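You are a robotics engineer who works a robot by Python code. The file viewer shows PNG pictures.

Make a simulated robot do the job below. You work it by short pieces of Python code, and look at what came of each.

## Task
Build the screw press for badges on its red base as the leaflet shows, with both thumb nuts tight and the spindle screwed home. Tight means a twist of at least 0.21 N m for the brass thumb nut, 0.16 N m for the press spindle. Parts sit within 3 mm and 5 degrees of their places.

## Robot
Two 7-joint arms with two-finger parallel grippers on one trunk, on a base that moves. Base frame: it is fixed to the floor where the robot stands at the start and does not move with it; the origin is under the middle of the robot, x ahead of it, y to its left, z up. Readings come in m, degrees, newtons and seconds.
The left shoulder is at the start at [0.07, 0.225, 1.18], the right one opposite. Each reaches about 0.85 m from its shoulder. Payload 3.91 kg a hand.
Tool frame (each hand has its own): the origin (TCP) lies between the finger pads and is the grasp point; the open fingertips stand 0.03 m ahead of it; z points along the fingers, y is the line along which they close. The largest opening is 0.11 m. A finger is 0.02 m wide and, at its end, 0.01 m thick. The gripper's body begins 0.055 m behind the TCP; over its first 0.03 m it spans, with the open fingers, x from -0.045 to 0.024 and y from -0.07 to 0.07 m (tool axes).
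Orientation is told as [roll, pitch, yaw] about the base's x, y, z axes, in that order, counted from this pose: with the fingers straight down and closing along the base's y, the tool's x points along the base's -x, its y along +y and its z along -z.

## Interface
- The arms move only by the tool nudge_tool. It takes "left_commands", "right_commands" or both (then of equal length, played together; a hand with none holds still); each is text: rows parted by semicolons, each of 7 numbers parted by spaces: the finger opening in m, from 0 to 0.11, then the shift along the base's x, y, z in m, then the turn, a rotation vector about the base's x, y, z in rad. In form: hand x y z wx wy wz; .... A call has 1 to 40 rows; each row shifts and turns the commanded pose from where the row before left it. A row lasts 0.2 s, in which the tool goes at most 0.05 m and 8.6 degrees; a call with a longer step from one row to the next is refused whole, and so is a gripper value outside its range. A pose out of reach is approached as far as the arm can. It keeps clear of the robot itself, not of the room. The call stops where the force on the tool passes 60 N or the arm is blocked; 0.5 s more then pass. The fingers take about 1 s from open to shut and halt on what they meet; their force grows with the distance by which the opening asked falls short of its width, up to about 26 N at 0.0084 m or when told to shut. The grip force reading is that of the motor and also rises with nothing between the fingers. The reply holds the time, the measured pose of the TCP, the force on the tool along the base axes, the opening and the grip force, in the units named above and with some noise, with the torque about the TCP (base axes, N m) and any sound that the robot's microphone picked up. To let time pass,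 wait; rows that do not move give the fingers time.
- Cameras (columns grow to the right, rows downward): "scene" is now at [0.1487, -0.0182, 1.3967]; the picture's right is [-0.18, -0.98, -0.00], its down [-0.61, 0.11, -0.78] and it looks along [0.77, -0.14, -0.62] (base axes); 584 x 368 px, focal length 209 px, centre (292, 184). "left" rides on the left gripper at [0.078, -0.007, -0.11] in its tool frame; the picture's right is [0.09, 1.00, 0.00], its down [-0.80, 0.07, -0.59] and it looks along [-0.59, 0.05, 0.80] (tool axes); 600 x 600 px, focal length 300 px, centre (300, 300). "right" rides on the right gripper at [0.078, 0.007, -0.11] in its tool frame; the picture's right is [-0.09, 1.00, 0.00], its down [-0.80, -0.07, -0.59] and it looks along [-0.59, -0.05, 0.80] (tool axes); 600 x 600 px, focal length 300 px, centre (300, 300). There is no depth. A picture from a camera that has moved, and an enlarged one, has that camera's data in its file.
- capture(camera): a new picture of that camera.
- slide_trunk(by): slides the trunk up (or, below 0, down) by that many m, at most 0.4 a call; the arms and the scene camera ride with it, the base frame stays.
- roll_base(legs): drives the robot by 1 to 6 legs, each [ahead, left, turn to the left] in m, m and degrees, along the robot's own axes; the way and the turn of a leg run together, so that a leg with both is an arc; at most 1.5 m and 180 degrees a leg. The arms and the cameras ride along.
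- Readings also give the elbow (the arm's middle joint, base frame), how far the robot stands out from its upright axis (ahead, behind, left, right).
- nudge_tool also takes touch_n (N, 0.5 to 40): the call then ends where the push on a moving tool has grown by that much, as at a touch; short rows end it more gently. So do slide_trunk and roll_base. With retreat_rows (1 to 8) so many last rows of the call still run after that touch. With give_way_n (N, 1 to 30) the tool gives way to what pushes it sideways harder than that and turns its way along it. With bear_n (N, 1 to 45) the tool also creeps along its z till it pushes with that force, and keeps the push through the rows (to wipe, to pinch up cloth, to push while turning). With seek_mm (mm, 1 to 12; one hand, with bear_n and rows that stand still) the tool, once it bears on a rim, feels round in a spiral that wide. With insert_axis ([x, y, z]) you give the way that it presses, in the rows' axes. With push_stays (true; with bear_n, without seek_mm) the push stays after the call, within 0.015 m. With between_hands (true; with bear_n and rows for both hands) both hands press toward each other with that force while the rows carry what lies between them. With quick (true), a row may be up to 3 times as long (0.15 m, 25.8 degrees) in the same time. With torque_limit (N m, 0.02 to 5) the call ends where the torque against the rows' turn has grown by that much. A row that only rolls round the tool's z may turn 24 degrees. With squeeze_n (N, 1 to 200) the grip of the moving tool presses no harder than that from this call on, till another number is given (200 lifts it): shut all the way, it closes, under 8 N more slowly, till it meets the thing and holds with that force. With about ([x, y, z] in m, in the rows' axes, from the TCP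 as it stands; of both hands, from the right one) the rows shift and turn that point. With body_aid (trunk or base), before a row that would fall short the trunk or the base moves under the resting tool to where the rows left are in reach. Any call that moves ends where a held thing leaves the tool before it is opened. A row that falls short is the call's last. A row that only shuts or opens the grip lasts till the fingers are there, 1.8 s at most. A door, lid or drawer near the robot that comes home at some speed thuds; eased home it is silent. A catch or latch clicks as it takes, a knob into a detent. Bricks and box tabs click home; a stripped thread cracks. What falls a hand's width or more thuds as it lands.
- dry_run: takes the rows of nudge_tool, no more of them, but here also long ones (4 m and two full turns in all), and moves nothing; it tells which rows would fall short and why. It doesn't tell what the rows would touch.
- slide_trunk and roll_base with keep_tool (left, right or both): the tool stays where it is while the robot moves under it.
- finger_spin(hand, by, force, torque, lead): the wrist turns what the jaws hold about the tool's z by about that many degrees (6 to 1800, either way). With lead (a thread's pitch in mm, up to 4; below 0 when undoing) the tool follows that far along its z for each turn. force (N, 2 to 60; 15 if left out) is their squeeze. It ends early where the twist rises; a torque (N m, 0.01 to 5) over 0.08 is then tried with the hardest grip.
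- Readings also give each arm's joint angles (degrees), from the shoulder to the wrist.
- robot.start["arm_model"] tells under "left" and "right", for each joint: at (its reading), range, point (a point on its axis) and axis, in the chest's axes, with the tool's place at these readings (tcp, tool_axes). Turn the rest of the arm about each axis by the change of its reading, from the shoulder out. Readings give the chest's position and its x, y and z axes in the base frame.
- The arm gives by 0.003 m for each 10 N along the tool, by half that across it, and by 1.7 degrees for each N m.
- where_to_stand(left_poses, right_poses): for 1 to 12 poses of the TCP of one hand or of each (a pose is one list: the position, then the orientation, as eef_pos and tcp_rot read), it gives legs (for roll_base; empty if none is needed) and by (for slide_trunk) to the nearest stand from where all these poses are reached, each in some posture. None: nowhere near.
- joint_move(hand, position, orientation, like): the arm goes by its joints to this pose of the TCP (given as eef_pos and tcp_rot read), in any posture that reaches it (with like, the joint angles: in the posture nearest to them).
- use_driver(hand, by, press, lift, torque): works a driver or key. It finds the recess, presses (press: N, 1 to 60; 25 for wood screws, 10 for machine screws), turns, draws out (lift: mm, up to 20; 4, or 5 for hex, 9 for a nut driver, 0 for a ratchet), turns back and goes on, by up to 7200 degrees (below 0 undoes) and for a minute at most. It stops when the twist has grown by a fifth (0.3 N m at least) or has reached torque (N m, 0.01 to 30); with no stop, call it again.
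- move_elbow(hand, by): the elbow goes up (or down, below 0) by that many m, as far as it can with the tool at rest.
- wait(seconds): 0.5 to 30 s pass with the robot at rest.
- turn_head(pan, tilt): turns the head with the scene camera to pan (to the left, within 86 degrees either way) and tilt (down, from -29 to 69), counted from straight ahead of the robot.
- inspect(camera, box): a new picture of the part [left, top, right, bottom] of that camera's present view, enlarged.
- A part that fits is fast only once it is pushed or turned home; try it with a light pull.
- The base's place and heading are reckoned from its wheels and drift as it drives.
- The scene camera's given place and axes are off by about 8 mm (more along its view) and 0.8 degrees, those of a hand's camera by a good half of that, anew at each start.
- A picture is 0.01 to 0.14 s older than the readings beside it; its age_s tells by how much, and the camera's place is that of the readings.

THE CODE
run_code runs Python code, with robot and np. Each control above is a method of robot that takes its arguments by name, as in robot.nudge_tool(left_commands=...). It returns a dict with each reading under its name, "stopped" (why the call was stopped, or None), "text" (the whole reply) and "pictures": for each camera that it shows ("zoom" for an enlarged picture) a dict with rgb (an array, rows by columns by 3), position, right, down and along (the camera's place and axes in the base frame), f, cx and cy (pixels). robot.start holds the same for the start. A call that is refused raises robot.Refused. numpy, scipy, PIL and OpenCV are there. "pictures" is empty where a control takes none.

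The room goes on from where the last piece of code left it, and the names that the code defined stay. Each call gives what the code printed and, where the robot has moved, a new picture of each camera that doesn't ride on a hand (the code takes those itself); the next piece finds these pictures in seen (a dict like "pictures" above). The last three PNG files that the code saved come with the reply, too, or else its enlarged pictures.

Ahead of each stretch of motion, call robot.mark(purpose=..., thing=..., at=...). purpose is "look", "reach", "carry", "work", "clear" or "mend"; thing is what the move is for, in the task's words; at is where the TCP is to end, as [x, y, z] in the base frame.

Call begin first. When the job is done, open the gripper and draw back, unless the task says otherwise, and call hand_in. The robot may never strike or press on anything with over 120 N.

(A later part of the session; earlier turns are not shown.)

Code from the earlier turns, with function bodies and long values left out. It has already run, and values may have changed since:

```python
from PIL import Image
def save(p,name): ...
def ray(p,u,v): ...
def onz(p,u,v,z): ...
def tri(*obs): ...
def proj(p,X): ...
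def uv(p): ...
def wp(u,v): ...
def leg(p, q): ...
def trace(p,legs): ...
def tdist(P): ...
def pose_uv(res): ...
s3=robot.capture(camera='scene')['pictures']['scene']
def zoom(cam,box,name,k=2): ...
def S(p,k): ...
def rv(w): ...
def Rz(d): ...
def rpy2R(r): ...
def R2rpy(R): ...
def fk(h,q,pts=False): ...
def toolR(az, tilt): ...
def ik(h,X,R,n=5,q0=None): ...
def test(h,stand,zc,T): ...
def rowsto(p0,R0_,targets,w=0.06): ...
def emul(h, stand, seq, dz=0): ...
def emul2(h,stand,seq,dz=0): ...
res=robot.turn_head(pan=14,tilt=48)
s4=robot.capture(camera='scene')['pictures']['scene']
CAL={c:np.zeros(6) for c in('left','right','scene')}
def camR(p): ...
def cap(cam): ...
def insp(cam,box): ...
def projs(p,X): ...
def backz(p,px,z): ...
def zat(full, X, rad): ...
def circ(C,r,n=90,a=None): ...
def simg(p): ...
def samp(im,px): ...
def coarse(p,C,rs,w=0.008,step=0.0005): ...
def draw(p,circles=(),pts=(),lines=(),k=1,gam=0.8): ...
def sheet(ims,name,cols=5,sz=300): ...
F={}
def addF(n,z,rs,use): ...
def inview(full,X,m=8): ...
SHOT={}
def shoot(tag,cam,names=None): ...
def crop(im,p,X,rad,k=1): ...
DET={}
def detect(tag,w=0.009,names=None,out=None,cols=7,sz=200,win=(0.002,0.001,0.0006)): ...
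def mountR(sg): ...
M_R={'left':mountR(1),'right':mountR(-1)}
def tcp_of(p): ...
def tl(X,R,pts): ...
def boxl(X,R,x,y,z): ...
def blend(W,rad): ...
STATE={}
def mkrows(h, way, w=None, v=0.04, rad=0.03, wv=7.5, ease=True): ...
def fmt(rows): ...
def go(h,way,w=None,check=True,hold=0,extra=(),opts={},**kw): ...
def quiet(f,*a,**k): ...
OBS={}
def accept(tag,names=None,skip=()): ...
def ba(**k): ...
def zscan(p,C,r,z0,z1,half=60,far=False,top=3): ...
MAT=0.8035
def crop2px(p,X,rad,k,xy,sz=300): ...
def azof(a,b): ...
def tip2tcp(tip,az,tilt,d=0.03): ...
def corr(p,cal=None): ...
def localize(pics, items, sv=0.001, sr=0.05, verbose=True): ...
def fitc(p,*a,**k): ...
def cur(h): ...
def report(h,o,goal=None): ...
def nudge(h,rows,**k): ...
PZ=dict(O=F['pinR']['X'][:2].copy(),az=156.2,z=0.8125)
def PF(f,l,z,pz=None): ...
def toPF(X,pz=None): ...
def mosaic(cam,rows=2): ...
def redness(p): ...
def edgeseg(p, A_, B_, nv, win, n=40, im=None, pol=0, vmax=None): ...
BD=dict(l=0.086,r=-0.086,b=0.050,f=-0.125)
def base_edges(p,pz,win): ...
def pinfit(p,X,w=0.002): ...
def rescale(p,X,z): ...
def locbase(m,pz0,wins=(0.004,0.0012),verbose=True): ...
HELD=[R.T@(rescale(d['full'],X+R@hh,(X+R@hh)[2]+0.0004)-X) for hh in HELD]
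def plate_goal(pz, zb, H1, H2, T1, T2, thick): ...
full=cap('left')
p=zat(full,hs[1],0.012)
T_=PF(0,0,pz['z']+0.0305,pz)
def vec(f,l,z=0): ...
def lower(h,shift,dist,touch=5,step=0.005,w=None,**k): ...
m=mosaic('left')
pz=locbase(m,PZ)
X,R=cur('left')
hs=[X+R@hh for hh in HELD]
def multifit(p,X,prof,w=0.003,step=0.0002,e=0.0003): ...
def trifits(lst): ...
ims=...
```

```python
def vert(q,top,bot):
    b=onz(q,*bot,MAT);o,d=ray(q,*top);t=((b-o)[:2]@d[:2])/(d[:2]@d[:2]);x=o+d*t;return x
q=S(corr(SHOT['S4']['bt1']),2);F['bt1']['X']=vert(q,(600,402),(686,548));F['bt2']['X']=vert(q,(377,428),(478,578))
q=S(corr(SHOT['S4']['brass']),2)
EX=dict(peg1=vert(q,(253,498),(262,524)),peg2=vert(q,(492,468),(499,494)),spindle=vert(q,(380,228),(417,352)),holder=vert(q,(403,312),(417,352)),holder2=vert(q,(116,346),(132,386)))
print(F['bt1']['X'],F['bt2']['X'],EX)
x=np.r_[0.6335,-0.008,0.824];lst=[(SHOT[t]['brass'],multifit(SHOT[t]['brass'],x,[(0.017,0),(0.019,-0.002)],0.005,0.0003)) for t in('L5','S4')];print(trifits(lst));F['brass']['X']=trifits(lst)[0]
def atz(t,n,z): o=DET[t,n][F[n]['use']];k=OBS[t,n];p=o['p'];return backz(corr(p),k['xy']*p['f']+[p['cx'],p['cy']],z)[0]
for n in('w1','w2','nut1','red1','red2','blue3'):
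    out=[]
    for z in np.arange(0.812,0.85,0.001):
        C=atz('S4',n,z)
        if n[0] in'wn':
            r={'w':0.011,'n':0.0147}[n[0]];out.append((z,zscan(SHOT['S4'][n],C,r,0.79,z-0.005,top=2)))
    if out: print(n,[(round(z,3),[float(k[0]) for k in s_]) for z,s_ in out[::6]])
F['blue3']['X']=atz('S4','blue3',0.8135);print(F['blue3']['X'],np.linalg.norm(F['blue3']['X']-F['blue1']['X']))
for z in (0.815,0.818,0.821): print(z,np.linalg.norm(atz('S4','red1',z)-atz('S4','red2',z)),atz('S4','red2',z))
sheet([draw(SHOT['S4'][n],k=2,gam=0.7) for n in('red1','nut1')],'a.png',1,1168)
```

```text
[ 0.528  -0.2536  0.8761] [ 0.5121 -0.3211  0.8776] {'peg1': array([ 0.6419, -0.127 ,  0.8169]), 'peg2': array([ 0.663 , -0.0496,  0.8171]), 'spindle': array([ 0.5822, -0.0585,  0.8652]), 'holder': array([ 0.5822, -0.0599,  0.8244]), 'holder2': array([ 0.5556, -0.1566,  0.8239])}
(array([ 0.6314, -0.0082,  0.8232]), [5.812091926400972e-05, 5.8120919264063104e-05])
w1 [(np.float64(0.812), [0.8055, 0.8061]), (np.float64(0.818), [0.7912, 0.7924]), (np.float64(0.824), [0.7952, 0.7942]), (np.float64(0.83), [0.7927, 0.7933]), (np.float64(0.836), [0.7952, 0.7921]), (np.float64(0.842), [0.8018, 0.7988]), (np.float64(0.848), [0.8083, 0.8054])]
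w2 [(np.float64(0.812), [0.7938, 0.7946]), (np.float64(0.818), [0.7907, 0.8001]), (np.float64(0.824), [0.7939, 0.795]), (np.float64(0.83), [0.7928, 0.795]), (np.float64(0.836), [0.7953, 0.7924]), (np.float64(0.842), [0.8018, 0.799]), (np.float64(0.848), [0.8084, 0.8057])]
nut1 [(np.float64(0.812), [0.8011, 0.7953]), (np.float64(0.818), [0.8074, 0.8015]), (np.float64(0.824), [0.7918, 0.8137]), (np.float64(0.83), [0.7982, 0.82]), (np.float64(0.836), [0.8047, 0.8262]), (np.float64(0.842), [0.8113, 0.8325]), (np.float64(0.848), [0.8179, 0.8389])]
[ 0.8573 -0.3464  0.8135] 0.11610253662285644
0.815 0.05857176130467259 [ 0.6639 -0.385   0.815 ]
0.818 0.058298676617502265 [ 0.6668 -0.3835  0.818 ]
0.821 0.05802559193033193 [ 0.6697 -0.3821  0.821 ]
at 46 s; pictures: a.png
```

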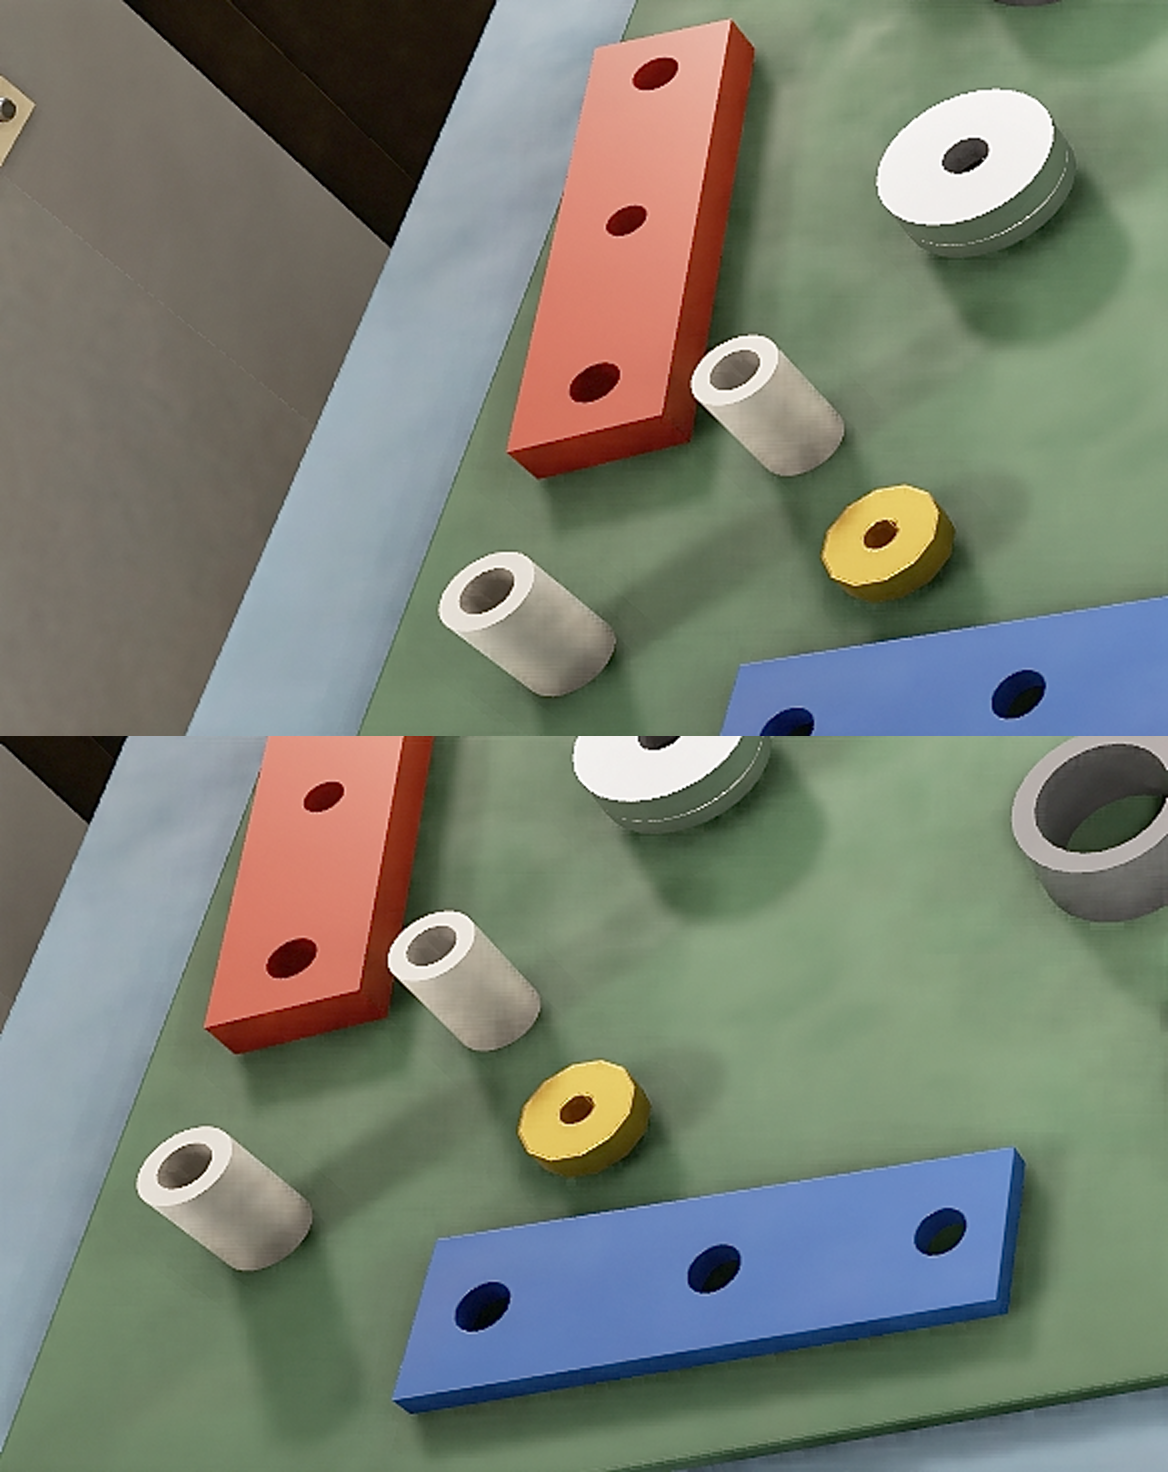

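```python
for n,z in(('w1',0.8435),('w2',0.8435),('nut1',0.8184),('red1',0.8215),('red2',0.8215)): F[n]['X']=atz('S4',n,z)
F['red3']['X']=2*F['red2']['X']-F['red1']['X'];F['brass']['X'][2]=0.824
for n in('bt1','bt2'): F[n]['X'][2]=0.877
for n,rs in dict(or1=[0.024,0.0053],or2=[0.024,0.0053],ring1=[0.026,0.01925],ring2=[0.026,0.01925],upper=[0.025,0.00655],purple=[0.013,0.0065],nut1=[0.0147,0.004],nut2=[0.0147,0.004],steel=[0.019],brass=[0.019],ram=[0.016]).items(): F[n]['rs']=rs
OBST={}
def cyl(n,X,r,top=None): OBST[n]=('c',np.array(X[:2]),r,X[2] if top is None else top)
def boxo(n,C,az,hl,hw,top): OBST[n]=('b',np.array(C[:2]),az,hl,hw,top)
for n in('or1','or2','ring1','ring2','upper','purple','nut1','nut2','steel','brass','ram','w1','w2','bt1','bt2'): cyl(n,F[n]['X'],F[n]['rs'][0])
cyl('peg1',EX['peg1'],0.005,0.818);cyl('peg2',EX['peg2'],0.005,0.818);cyl('spindle',EX['spindle'],0.024,0.868)
boxo('blue',F['blue2']['X'],azof(F['blue1']['X'],F['blue3']['X']),0.074,0.023,0.8135);boxo('red',F['red2']['X'],azof(F['red1']['X'],F['red2']['X']),0.074,0.02,0.8215)
cyl('postL',PF(0,0.058,0.971),0.006);cyl('postR',PF(0,-0.058,0.971),0.006);cyl('stackR',PF(0,0,0.844),0.005);cyl('stackF',PF(-0.075,0,0.844),0.005)
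boxo('plate',PF(-0.0375,0,0),156,0.07,0.029,0.823);boxo('base',PF(-0.037,0,0),156,0.087,0.084,0.813);boxo('mat',[0.72,-0.2],163.4,1,1,MAT)
# leaflet: bottom corners on the table, top corners triangulated
q4=corr(s4);LB=[onz(q4,270,202,0.8),onz(q4,370,186,0.8)];print(LB)
LT=[tri((corr(s4),260,123),(corr(SHOT['L5']['full']),600,352))[0]];print(tri((corr(s4),260,123),(corr(s3),271.5,114.5)))
def grid(x,y,z,s=0.005): return np.array(np.meshgrid(*[np.linspace(a,b,max(2,int(np.ceil((b-a)/s))+1)) for a,b in(x,y,z)])).reshape(3,-1).T
def surf(x,y,z,s=0.005):
    g=grid(x,y,z,s);m=np.zeros(len(g),bool)
    for i,ab in enumerate((x,y,z)): m|=np.isclose(g[:,i],ab[0])|np.isclose(g[:,i],ab[1])
    return g[m]
FING=np.vstack([surf((-0.012,0.008),(0,0.01),(0.006,0.0337),0.004),surf((-0.012,0.01),(0,0.016),(-0.055,0.008),0.006)])
BODY=np.vstack([surf((-0.045,0.026),(-0.062,0.062),(-0.075,-0.053),0.008),surf((-0.045,0.03),(-0.06,0.06),(-0.105,-0.075),0.008),surf((0.04,0.105),(-0.028,0.016),(-0.14,-0.095),0.008)]+[circ([0,0,z],0.045,24) for z in np.arange(-0.24,-0.1,0.015)])
def handpts(w): return np.vstack([FING+[0,w/2,0],FING*[1,-1,1]-[0,w/2,0],BODY])
def dist_ob(Pt,o):
    d=Pt[:,:2]-o[1]
    if o[0]=='c': dh=np.hypot(d[:,0],d[:,1])-o[2]
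    else:
        a=np.radians(o[2]);e=np.abs(np.column_stack([d@[np.cos(a),np.sin(a)],d@[-np.sin(a),np.cos(a)]]))-o[3:5];dh=np.linalg.norm(np.maximum(e,0),axis=1)+np.minimum(e.max(1),0)
    dz=Pt[:,2]-o[-1];return (np.hypot(np.maximum(dh,0),np.maximum(dz,0))+np.minimum(np.maximum(dh,dz),0)).min()
def leafd(Pt):
    e=(LB[1]-LB[0]);Ln=np.linalg.norm(e);e/=Ln;b=np.array([-e[1],e[0],0]);up=b*np.sin(np.radians(25))+np.array([0,0,np.cos(np.radians(25))]);d=Pt-LB[0]
    c=LB[0]+np.outer(np.clip(d@e,0,Ln),e)+np.outer(np.clip(d@up,0,0.29),up);return np.linalg.norm(Pt-c,axis=1).min()
CARRY={'left':None,'right':None}
def clear(h,rows,skip=(),lim=0.015):
    X,R=cur(h);best={}
    for j,r_ in enumerate(rows):
        for k in range(3):
            X=X+np.array(r_[1:4])/3;R=rv(np.array(r_[4:7])/3)@R
            w=r_[0] if CARRY[h] is None else CARRY[h][1];pts=handpts(w)
            if CARRY[h] is not None: pts=np.vstack([pts,CARRY[h][0]])
            Pt=pts@R.T+X
            for n,o in list(OBST.items())+[('leaflet',None)]:
                if n in skip: continue
                d=leafd(Pt) if o is None else dist_ob(Pt,o)
                if n not in best or d<best[n][0]: best[n]=(d,j)
    return {n:(round(d*1000,1),j) for n,(d,j) in best.items() if d<lim}
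def plan(h,way,w=None,**kw):
    rows,g=mkrows(h,way,w,**kw);print(len(rows),'rows; near:',{k:(float(a),b) for k,(a,b) in clear(h,rows).items()},robot.dry_run(**{h+'_commands':fmt(rows)})['text'])
CORN=np.array([-0.012,0,0.0337])
def grasp_pose(C,zc,az,tilt,back=0.002):
    a=np.radians(az);return np.r_[C[:2]-back*np.array([np.cos(a),np.sin(a)]),zc]-toolR(az,tilt)@CORN
TL=36
X,R=cur('left');G=grasp_pose(F['or1']['X'],MAT+0.0015,160,TL,0.001)
way=[(*(X+vec(-0.004,0,0.045)),156,10,0.072),(*PF(-0.10,0.04,0.925),156,18,0.07),(*PF(-0.09,0.2,0.925),158,30,0.068),(*(G+[0.02,0,0.08]),160,TL,0.066),(*(G+[0,0,0.022]),160,TL,0.066)]
STATE['left']=(156,10,0.072);plan('left',way)
```

```text
[array([0.7888, 0.0614, 0.8   ]), array([0.8885, 0.4755, 0.8   ])]
(array([0.6016, 0.1101, 1.0356]), [0.002400528125745044, 0.0024005281257450713])
17 rows; near: {'plate': (6.5, 0), 'base': (3.4, 0), 'mat': (12.9, 0)} every row is in reach
at 46 s; pictures: scene
```

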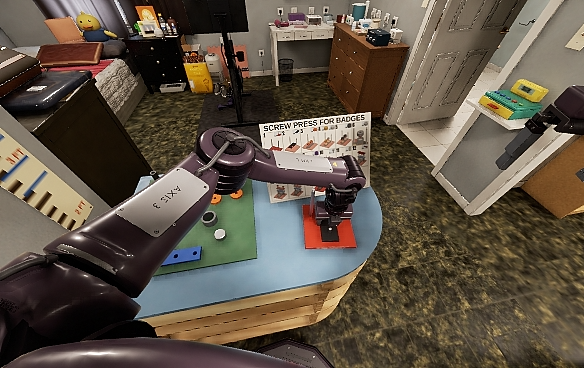

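```python
def release(h,w,thing,up=None,v=0.02):
    X,R=cur(h);rows=[[w,0,0,0,0,0,0]]
    if up is not None:
        up=np.array(up,float);n=max(2,int(np.ceil(np.linalg.norm(up)/v))+1);pr=np.ones(n);pr[0]=0.4;pr/=pr.sum();rows+=[[w,*(up*k),0,0,0] for k in pr]
    robot.mark(purpose='clear',thing=thing,at=(X+(0 if up is None else up)).tolist());CARRY[h]=None;return nudge(h,rows)
release('left',0.072,'black plate',vec(-0.003,0,0.035))
robot.mark(purpose='reach',thing='orange disc',at=G.tolist())
go('left',way[1:],rad=0.05)
def seepart(n,X=None,w=0.005,show='a.png',cam='left'):
    # place of a part's top in the present view's frame, height from its known radius
    f=F[n];X=f['X'] if X is None else X;full=cap(cam);p=zat(full,X,f['rs'][0]+0.006)
    C=coarse(p,X,f['rs'],w) if w else X;fs=[fitc(p,C,r) for r in f['rs']];o=fs[0];q=corr(p)
    z=q['position'][2]-(q['position'][2]-o['C'][2])*f['rs'][0]/o['r'];C=rescale(p,fs[-1]['C'] if fs[-1]['fr']>0.8 else o['C'],z)
    print(n,'d mm',np.round((C-X)*1000,2),[(round(k['r']*1000,2),round(k['fr'],2)) for k in fs],'conc',np.round((fs[0]['C']-fs[-1]['C'])[:2]*1000,2))
    if show: Image.fromarray(np.hstack([full['rgb'],draw(p,[(C,r) for r in f['rs']])])).save(show)
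    return C
C=seepart('or1')
```

```text
t=48.7 stop=None tcp=[0.9807 0.2069 0.8818] F=[-0.4, -0.8, 0.0] T=[-0.04, 0.02, 0.01] w=0.0723 g=0.1 q=[87.7, 0.8, -111.7, 66.0, -67.7, -3.6, -7.6]
    {"left joints allow a turn about the tool's z of": [190.0, -190.0]}
t=52.9 stop=None tcp=[ 0.6973 -0.1339  0.8616] err_mm=[-0.21  0.64  0.25] rot_err=[0.08 0.21 0.13] F=[0.4, 0.6, 0.2] T=[0.01, 0.01, 0.02] w=0.0665 g=0.1 q=[90.8, 68.7, -125.8, 94.9, -26.8, -26.8, -52.8]
    {"left joints allow a turn about the tool's z of": [120.0, -240.0]}
or1 d mm [-1.4   1.15  1.64] [(np.float64(24.21), np.float64(1.0)), (np.float64(5.38), np.float64(0.98))] conc [ 0.02 -0.03]
at 53 s; pictures: scene, a.png
```

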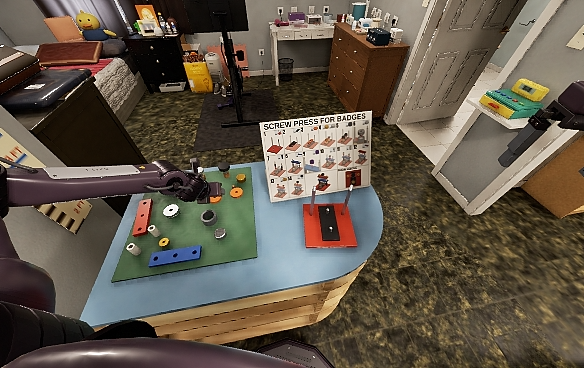

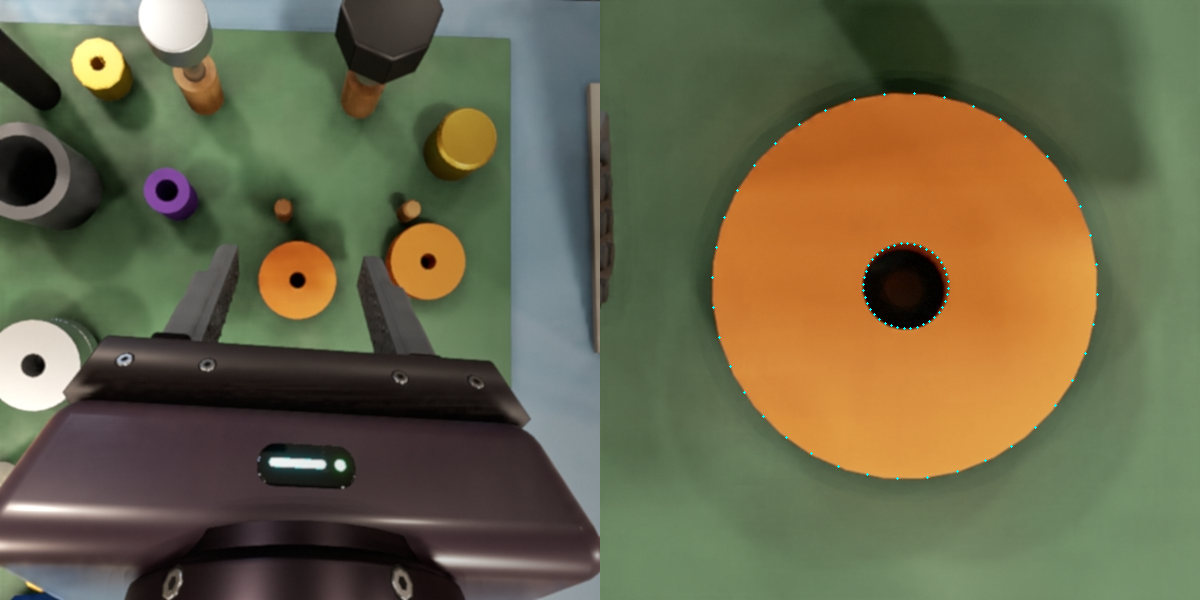

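```python
F['or1']['rs'][0]=F['or2']['rs'][0]=0.02405
def grab(n,C,zc,wopen,wshut,back=0.002,h='left',v=0.012):
    az,tilt,_=STATE[h];G=grasp_pose(C,zc,az,tilt,back);X,R=cur(h);dz=X[2]-G[2]
    rows,g=mkrows(h,[(*(G+[0,0,dz*0.5]),az,tilt,wopen),(*G,az,tilt,wopen)],v=v,rad=0.005)
    print('near',{k:(float(a),b) for k,(a,b) in clear(h,rows,lim=0.008).items()})
    return nudge(h,rows+[[wopen,0,0,0,0,0,0],[wshut,0,0,0,0,0,0],[wshut,0,0,0,0,0,0]])
def hold(n,C,r,ht,h='left',extra=None):
    global HELD
    X,R=cur(h);HELD=R.T@(C-X);pts=np.vstack([circ(C-[0,0,k],r,24) for k in np.linspace(0,ht,max(2,int(ht/0.008)))]+([] if extra is None else [extra]))
    CARRY[h]=((pts-X)@R,res[h+'_width']);OBST.pop(n,None);print('held',np.round(HELD*1000,2))
    global HUP;HUP=R.T@np.array([0,0,1.])
C=seepart('or1',show=None)
grab('or1',C,C[2]-0.010+0.0015,0.064,0.036,back=0.001)
C=seepart('or1');hold('or1',C,0.024,0.010)
```

```text
or1 d mm [-1.42  1.17  1.26] [(np.float64(24.21), np.float64(1.0)), (np.float64(5.38), np.float64(0.98))] conc [ 0.02 -0.03]
near {'or1': (7.4, 3), 'mat': (2.6, 3)}
t=55.0 stop=None tcp=[ 0.6963 -0.1337  0.84  ] F=[0.7, 0.3, 0.3] T=[-0.01, 0.01, -0.02] w=0.0464 g=26.2 q=[87.7, 66.4, -126.3, 91.8, -23.5, -25.8, -53.2]
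    {'left_mean force': [0.08, -0.07, -0.15], 'right_mean force': [0.11, -0.18, 0.18], "left joints allow a turn about the tool's z of": [130.0, -240.0]}
or1 d mm [-0.66  0.85  1.22] [(np.float64(24.23), np.float64(0.96)), (np.float64(5.39), np.float64(0.92))] conc [ 0.02 -0.03]
held [-6.21  0.09 26.84]
at 55 s; pictures: scene, a.png
```

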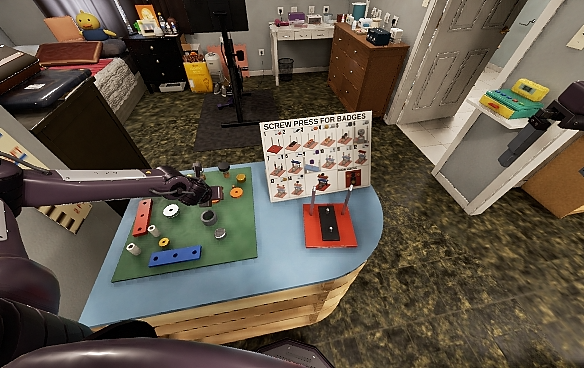

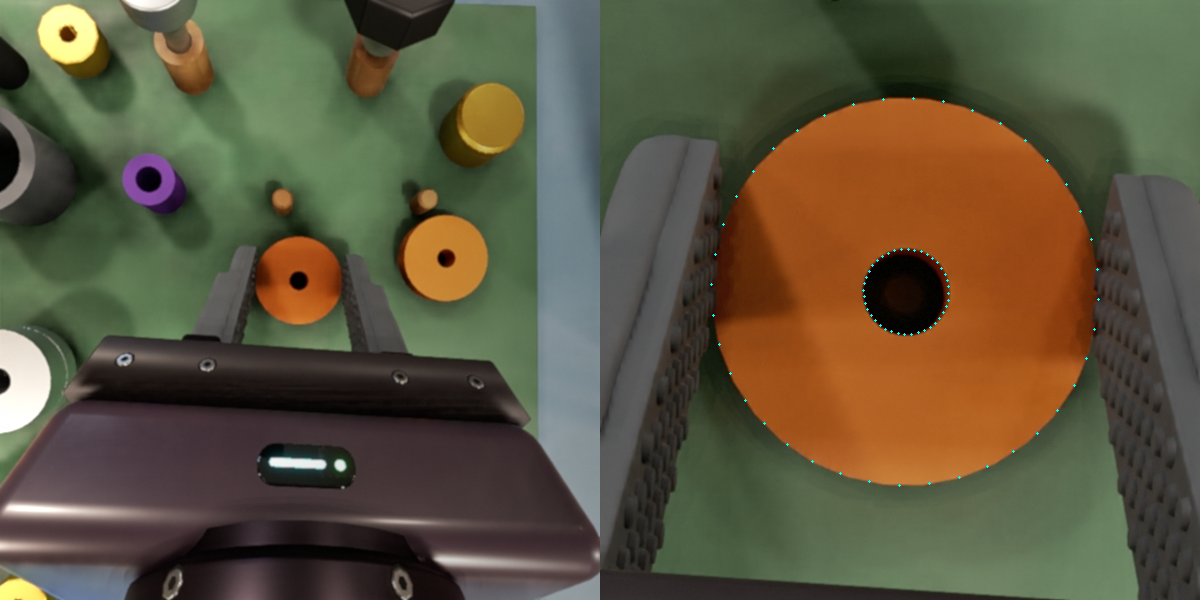

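```python
PZ.update(O=PZ['O']+vec(0.0003,0.0001)[:2],az=156.05,z=0.8130)
def tcp_for(T,az=156.05,tilt=TL): return np.array(T)-toolR(az,tilt)@HELD
def carry_low(thing,f,ztop,zpass,lift=0.06,dry=False,tilt=TL):
    X,R=cur('left');az,tl_,w=STATE['left'];g=tcp_for(PF(f,0,ztop),tilt=tilt);zp=tcp_for(PF(0,0,zpass),tilt=tilt)[2]
    way=[(*(X+[0,0,lift]),az,tl_),(*tcp_for(PF(-0.08,0.15,zpass+0.005),tilt=tilt),156.05,tilt),(*tcp_for(PF(-0.075,0,zpass),tilt=tilt),156.05,tilt)]
    if f>-0.05: way+=[(*np.r_[g[:2],max(g[2]+0.008,zp-0.01)],156.05,tilt)]
    way+=[(*g,156.05,tilt)];kw=dict(w=w,v=0.035,rad=[0.035,0.05,0.035,0.012][:len(way)-1])
    rows,_=mkrows('left',way,**kw);nr=clear('left',rows[1:] if False else rows);print('near',{k:(float(a),b) for k,(a,b) in nr.items()})
    if dry or any(a<3 and b>1 for k,(a,b) in nr.items()): print('NOT MOVED');return
    robot.mark(purpose='carry',thing=thing,at=g.tolist());go('left',way,**kw)
def check(n,f,l,show='a.png',rs=None):
    global pz
    m=mosaic('left');pz=locbase(m,PZ);X,R=cur('left');C0=X+R@HELD;C=seepart(n,C0,w=0.002,show=None)
    e=toPF(C,pz)-[f,l,pz['z']];up=R@HUP;print('part vs target f,l,height over base (mm)',np.round(e*1000,2),'lean deg',np.round(np.degrees(toPF(np.r_[pz['O']+up[:2],0],pz)[:2]),2))
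    if show: Image.fromarray(draw(m,[(C,r) for r in F[n]['rs']]+[(PF(f,l,C[2],pz),F[n]['rs'][0],(255,255,0))])[350:1150,400:1400]).save(show)
    return e
carry_low('orange disc',0,0.813+0.0305+0.006+0.010,0.88)
e=check('or1',0,0)
```

```text
near {'postL': (12.6, 18), 'postR': (13.0, 18), 'mat': (5.2, 0)}
t=59.9 stop=None tcp=[0.9524 0.2198 0.8854] err_mm=[ 0.99 -0.75  0.48] rot_err=[-0.09 -0.    0.06] F=[-0.2, 0.1, 0.1] T=[-0.03, 0.01, 0.01] w=0.0464 g=25.6 q=[89.8, -1.9, -119.7, 74.6, -63.6, -28.8, 4.2]
    {"left joints allow a turn about the tool's z of": [190.0, -350.0]}
base [2.28 0.66 0.2 ] az 156.09 {'l': (27, 0.01), 'r': (25, -0.01), 'b': (59, 0.01)}
or1 d mm [ 0.08 -0.03 -0.17] [(np.float64(24.03), np.float64(0.96)), (np.float64(5.38), np.float64(0.99))] conc [-0.02 -0.04]
part vs target f,l,height over base (mm) [-3.6  -0.34 46.6 ] lean deg [-0.17 -0.19]
at 60 s; pictures: scene, a.png
```

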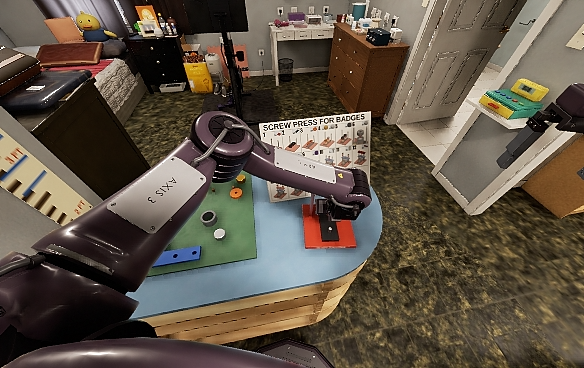

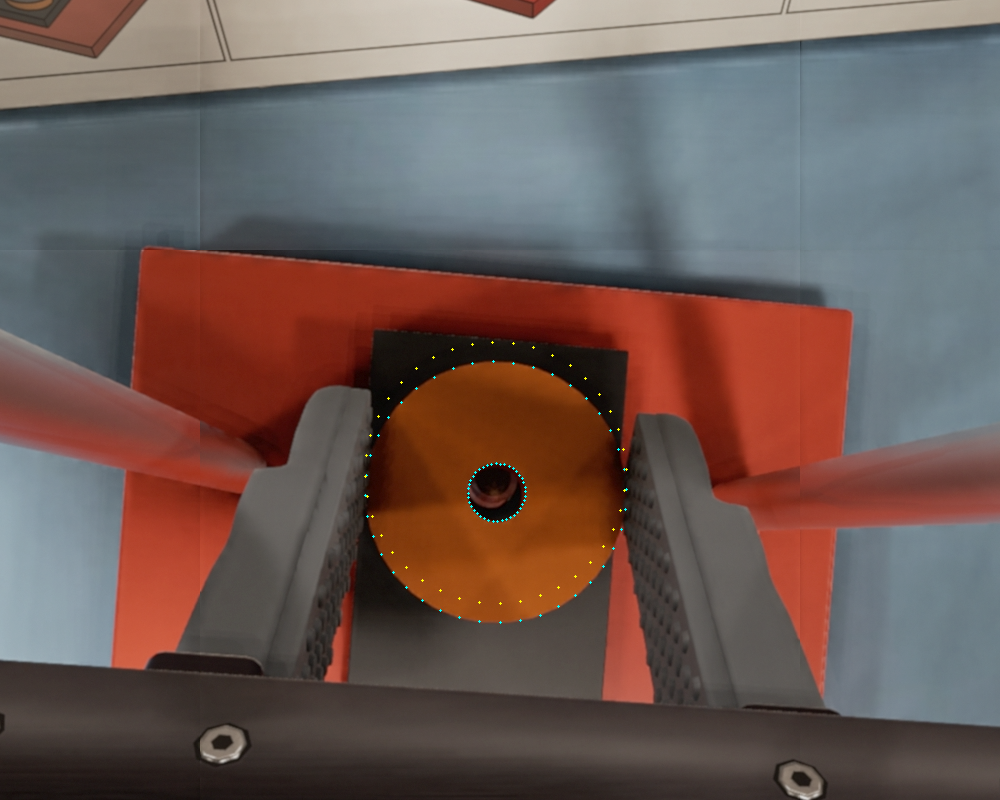

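```python
def pinview(f,l,ztop,r1=0.0035,r2=0.005,name='a.png'):
    T_=PF(f,l,pz['z']+ztop,pz);p=zat(cap('left'),T_,0.012)
    Image.fromarray(draw(p,[(T_,r1,(255,255,0)),(T_-[0,0,0.0015],r2,(255,255,0))],k=2,gam=0.5)[300:900,300:900]).save(name)
pinview(0,0,0.0305)
```

```text
at 60 s; pictures: a.png
```

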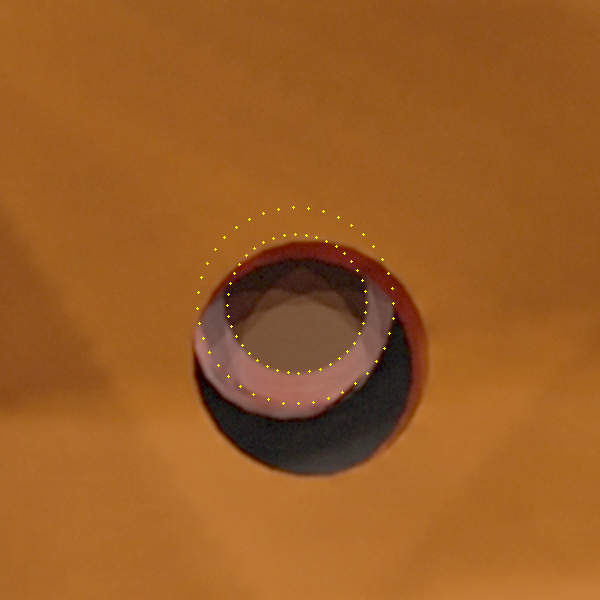

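```python
lower('left',vec(-e[0],-e[1]),e[2]-0.020+0.0018,touch=5)
e=check('or1',0,0)
```

```text
t=61.2 stop=stopped in row 4 (left hand): the force on the tool changed by as much as was asked; the commanded pose now lies on the row's line, as far along as the tool got tcp=[0.9487 0.2224 0.8785] F=[0.8, 0.4, -0.7] T=[-0.04, 0.01, 0.03] w=0.0464 g=25.8 q=[88.9, -2.2, -120.2, 72.8, -62.4, -28.7, 2.9]
    {"left joints allow a turn about the tool's z of": [190.0, -340.0], 'stopped in row 4 (left hand)': "the force on the tool changed by as much as was asked; the commanded pose now lies on the row's line, as far along as the tool got"}
   moved mm [-3.7  2.5 -6.8]
base [1.81 0.32 0.15] az 156.05 {'l': (25, 0.02), 'r': (25, 0.02), 'b': (59, -0.02)}
or1 d mm [ 0.08 -0.04 -0.1 ] [(np.float64(24.03), np.float64(0.93)), (np.float64(5.37), np.float64(1.0))] conc [-0.01 -0.03]
part vs target f,l,height over base (mm) [ 1.23 -0.76 39.9 ] lean deg [-0.09 -0.24]
at 61 s; pictures: scene, a.png
```

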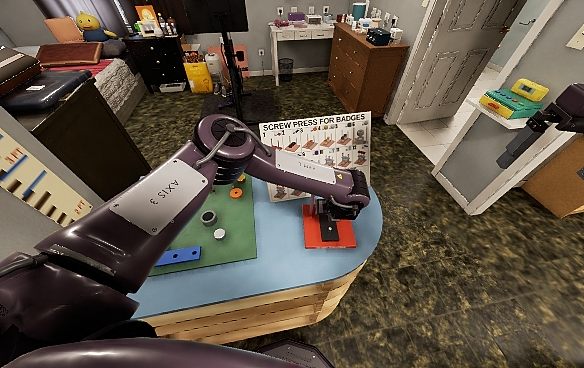

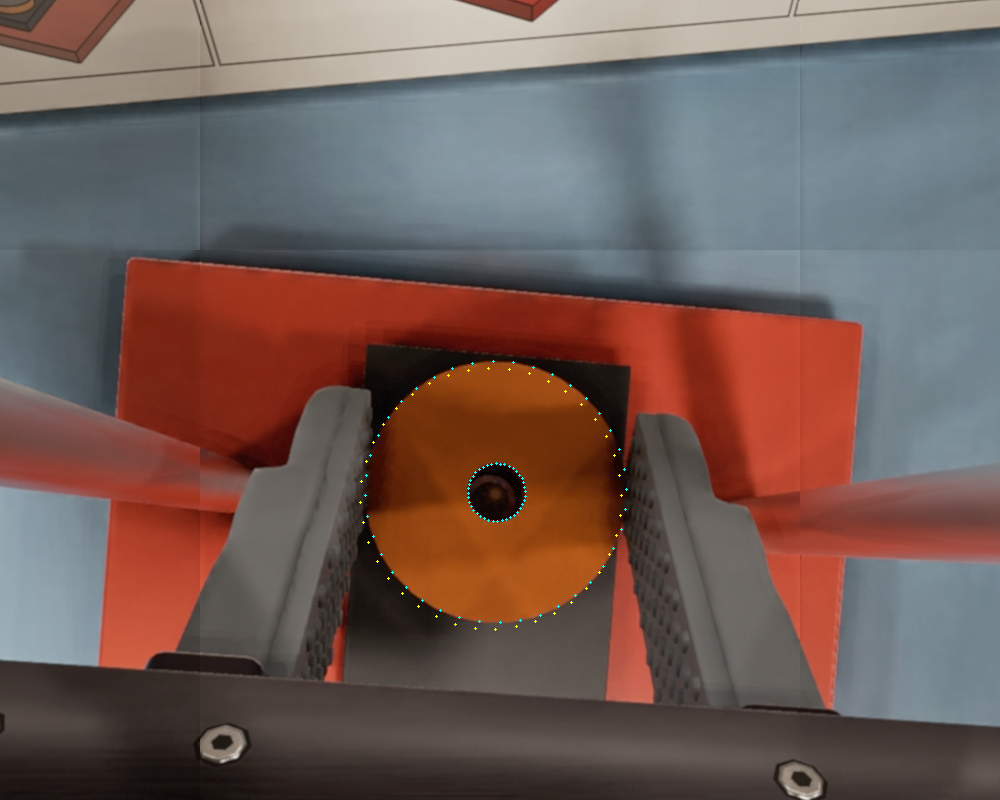

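```python
lower('left',vec(-e[0],-e[1]),e[2]-0.020+0.0018,touch=6)
e=check('or1',0,0)
```

```text
t=62.9 stop=None tcp=[0.9501 0.22   0.8588] F=[1.4, 1.9, 1.4] T=[0.09, -0.04, -0.04] w=0.0464 g=25.7 q=[86.6, -2.6, -121.7, 71.1, -59.9, -29.8, 2.0]
    {"left joints allow a turn about the tool's z of": [190.0, -340.0]}
   moved mm [  1.3  -2.3 -19.8]
base [0.61 0.58 0.6 ] az 156.09 {'l': (24, -0.02), 'r': (24, 0.01), 'b': (58, -0.01)}
or1 d mm [0.12 0.86 0.08] [(np.float64(24.06), np.float64(0.96)), (np.float64(5.39), np.float64(0.92))] conc [-0.03 -0.92]
part vs target f,l,height over base (mm) [ 0.68 -0.35 19.88] lean deg [-0.21 -0.07]
at 63 s; pictures: scene, a.png
```

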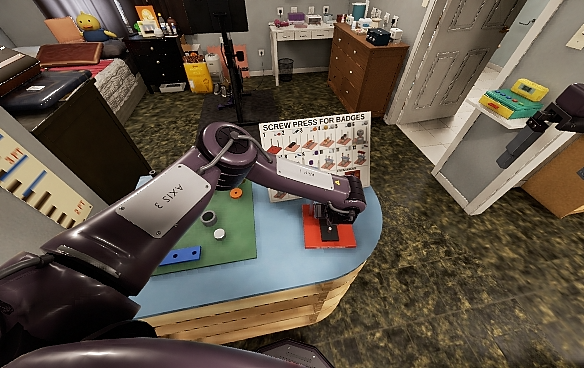

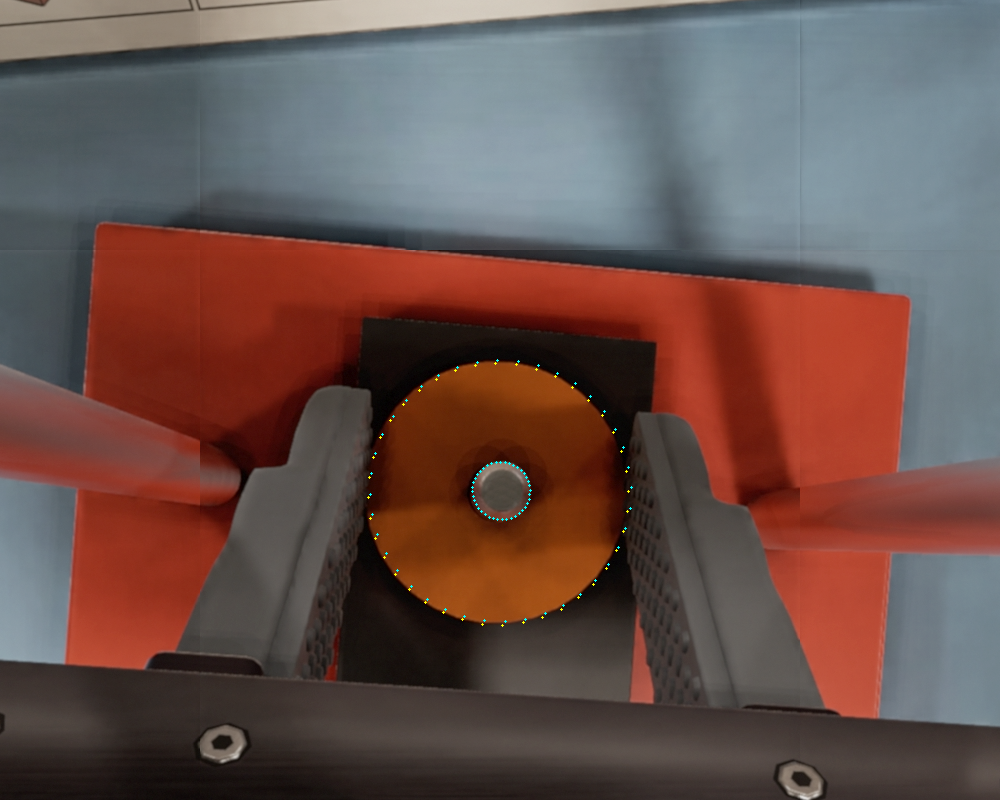

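```python
dz_=0.0036
CAL['left'][:3]+=M_R['left'].T@np.array([0.001,0,-dz_]);CAL['scene'][:3]+=camR(s4).T@np.array([0,0,dz_])
for n in F: F[n]['X'][2]+=dz_
for n in EX: EX[n][2]+=dz_
for n in OBST: OBST[n]=(*OBST[n][:-1],OBST[n][-1]+dz_)
MAT+=dz_;CORN=np.array([-0.011,0,0.0301]);FING=FING+[0.001,0,-dz_]
PZ.update(O=PZ['O']+vec(0.0003,0.0003)[:2],z=0.8168);BZ=PZ['z']
cyl('stackRd',PF(0,0,BZ+0.020),0.024)
def fetch(n,zc,wopen,az=158,tilt=TL,hover=0.022,back=0.002,zpass=0.925,thing=None,via=None,C=None):
    X,R=cur('left');a0,t0,w0=STATE['left'];G=grasp_pose(F[n]['X'] if C is None else C,zc,az,tilt,back);f0=toPF(X)[0]
    way=[(*PF(min(f0-0.02,-0.085),0.02,zpass),a0,t0,w0),(*PF(-0.09,0.17,zpass+0.005),a0,t0,(w0+wopen)/2)] if via is None else list(via)
    a=np.radians(az);way+=[(*(G+[-0.012*np.cos(a),-0.012*np.sin(a),hover+0.055]),az,tilt,wopen),(*(G+[0,0,hover]),az,tilt,wopen)]
    kw=dict(rad=0.05);rows,_=mkrows('left',way,**kw);nr=clear('left',rows);print('near',{k:(float(a),b) for k,(a,b) in nr.items()})
    if any(a<4 and b>0 for k,(a,b) in nr.items()): print('NOT MOVED');return False
    robot.mark(purpose='reach',thing=thing or n,at=G.tolist());go('left',way,**kw);return True
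release('left',0.060,'orange disc',vec(-0.012,0,0.028))
fetch('or2',MAT+0.0015,0.064,back=0.001,thing='orange disc')
C=seepart('or2')
```

```text
t=64.6 stop=None tcp=[0.9609 0.2147 0.8869] F=[0.2, 0.0, -0.6] T=[0.01, 0.01, 0.0] w=0.0605 g=0.1 q=[89.6, -1.3, -118.7, 76.4, -64.9, -30.1, 5.4]
    {"left joints allow a turn about the tool's z of": [200.0, -350.0]}
near {'postL': (8.6, 0), 'postR': (14.2, 0)}
t=68.6 stop=None tcp=[ 0.7071 -0.0487  0.86  ] err_mm=[ 0.4   2.1  -1.46] rot_err=[-0.04  0.08  0.22] F=[0.2, -0.7, 0.2] T=[0.03, 0.02, 0.01] w=0.0636 g=0.0 q=[88.6, 54.5, -123.3, 88.8, -31.2, -27.8, -44.3]
    {"left joints allow a turn about the tool's z of": [140.0, -360.0]}
or2 d mm [1.1  0.24 0.15] [(np.float64(24.07), np.float64(1.0)), (np.float64(5.31), np.float64(0.81))] conc [0.02 0.04]
at 69 s; pictures: scene, a.png
```

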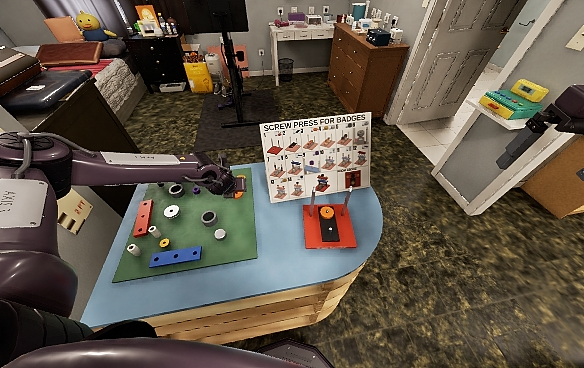

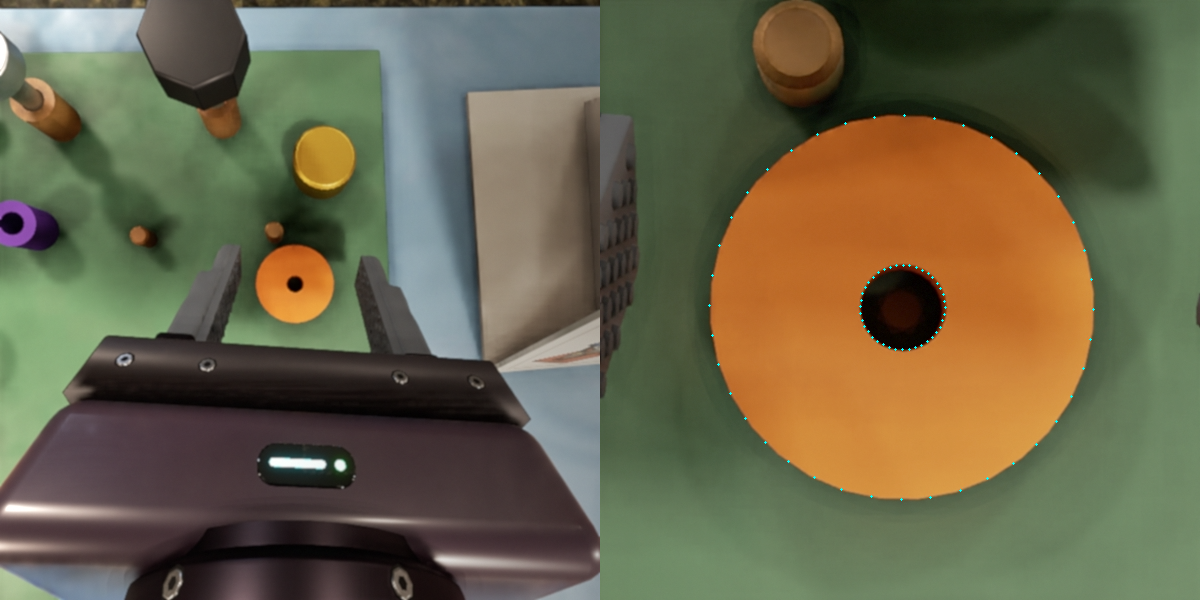

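```python
grab('or2',C,C[2]-0.010+0.0015,0.064,0.036,back=0.001)
C=seepart('or2',show='b.png');hold('or2',C,0.024,0.010)
if res['left_width']>0.043:
    carry_low('orange disc',-0.075,BZ+0.0305+0.006+0.010,0.885)
    e=check('or2',-0.075,0)
```

```text
near {'or2': (7.3, 2), 'mat': (1.7, 3)}
t=70.7 stop=None tcp=[ 0.7092 -0.0517  0.8398] F=[0.3, 0.8, -0.1] T=[0.04, 0.01, 0.0] w=0.0468 g=26.0 q=[85.8, 53.2, -123.8, 86.7, -28.2, -28.0, -44.9]
    {'left_mean force': [0.01, 0.22, 0.28], 'right_mean force': [-0.19, -0.16, 0.21], "left joints allow a turn about the tool's z of": [140.0, -360.0]}
or2 d mm [ 1.4  -0.47  1.51] [(np.float64(24.27), np.float64(0.93)), (np.float64(5.4), np.float64(0.92))] conc [ 0.03 -0.02]
held [-3.48  0.06 23.53]
near {'peg2': (7.1, 0), 'mat': (5.6, 0)}
t=75.0 stop=None tcp=[1.0161 0.1914 0.8849] err_mm=[-3.77  1.49  0.55] rot_err=[-0.23  0.08 -0.04] F=[-0.8, -0.3, 0.1] T=[0.02, 0.04, -0.02] w=0.0468 g=25.6 q=[89.4, -4.0, -118.0, 84.7, -72.4, -33.1, 17.3]
    {"left joints allow a turn about the tool's z of": [120.0, -170.0]}
base [-1.19  0.14 -0.44] az 156.26 {'l': (51, -0.0), 'r': (48, -0.01), 'b': (59, 0.01)}
or2 d mm [ 0.09 -0.05 -0.02] [(np.float64(24.05), np.float64(0.96)), (np.float64(5.37), np.float64(1.0))] conc [-0.02  0.01]
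part vs target f,l,height over base (mm) [ 5.13  0.37 47.47] lean deg [-0.12 -0.2 ]
at 75 s; pictures: scene, b.png, a.png
```

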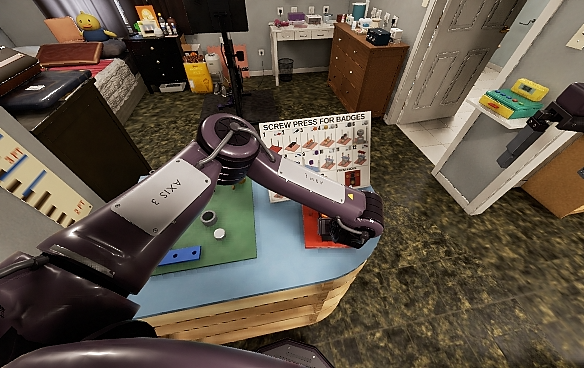

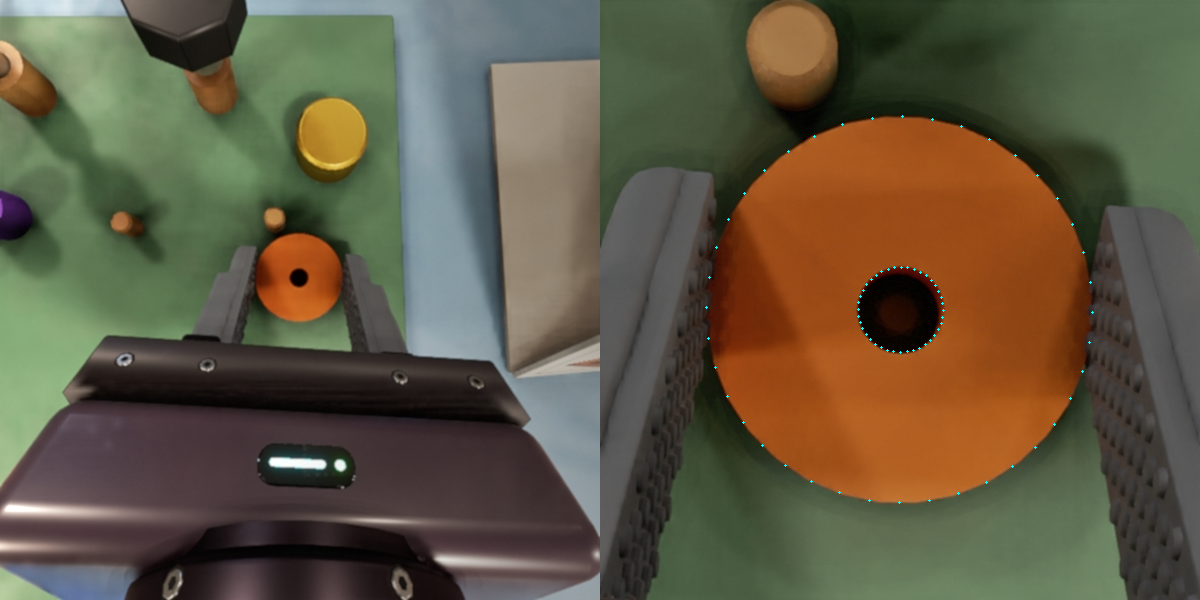

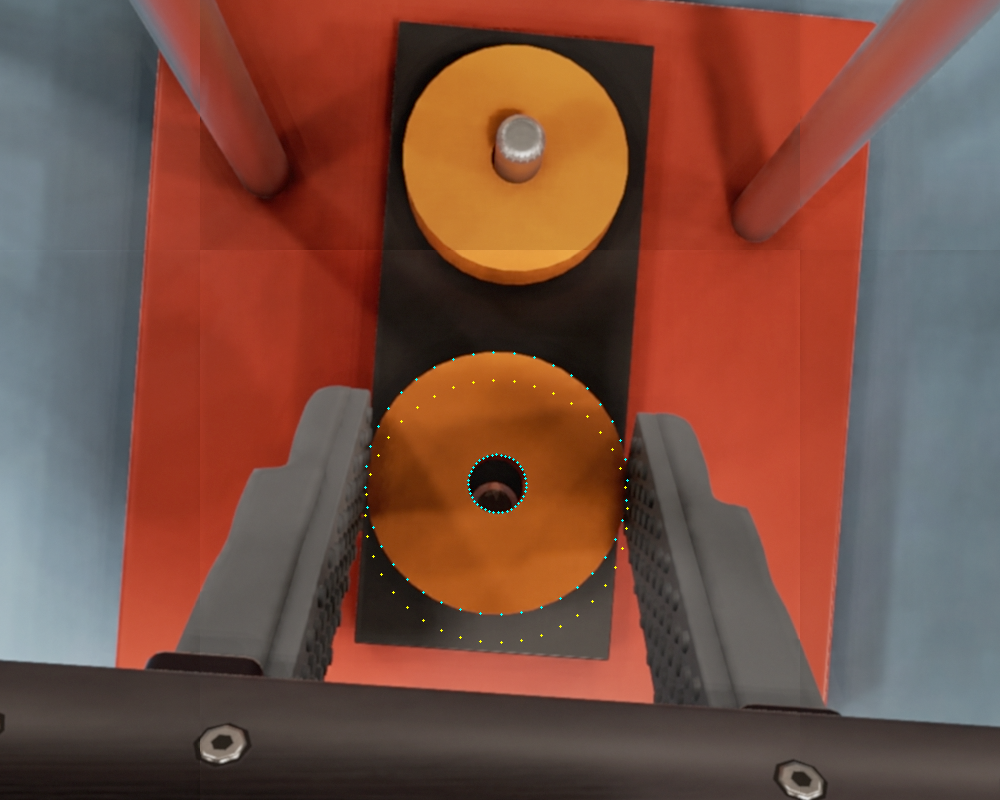

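```python
def near(shift,dist,h='left'):
    w=STATE[h][2];s_=np.array(shift);return nudge(h,[[w,*(s_+[0,0,-dist*0.2]),0,0,0],[w,0,0,-dist*0.5,0,0,0],[w,0,0,-dist*0.3,0,0,0]])
near(vec(-e[0],-e[1]),e[2]-0.0405-0.0018)
e=check('or2',-0.075,0,show=None)
if np.hypot(*e[:2])<0.002:
    lower('left',vec(-e[0],-e[1]),e[2]-0.020+0.0018,touch=6)
    e=check('or2',-0.075,0)
```

```text
t=75.9 stop=None tcp=[1.023  0.1885 0.8802] F=[0.3, -1.0, 0.0] T=[0.0, 0.01, 0.01] w=0.0468 g=26.0 q=[88.6, -4.6, -118.2, 84.8, -72.7, -33.8, 18.4]
    {"left joints allow a turn about the tool's z of": [110.0, -170.0]}
base [-1.36  0.43  0.62] az 156.22 {'l': (53, 0.0), 'r': (51, 0.0), 'b': (58, 0.0)}
or2 d mm [ 0.08 -0.05  0.02] [(np.float64(24.05), np.float64(0.94)), (np.float64(5.36), np.float64(0.98))] conc [-0.01 -0.01]
part vs target f,l,height over base (mm) [-2.11 -0.14 41.79] lean deg [-0.29 -0.21]
at 76 s; pictures: scene, 479_zoom.png, 480_zoom.png, 483_zoom.png
```

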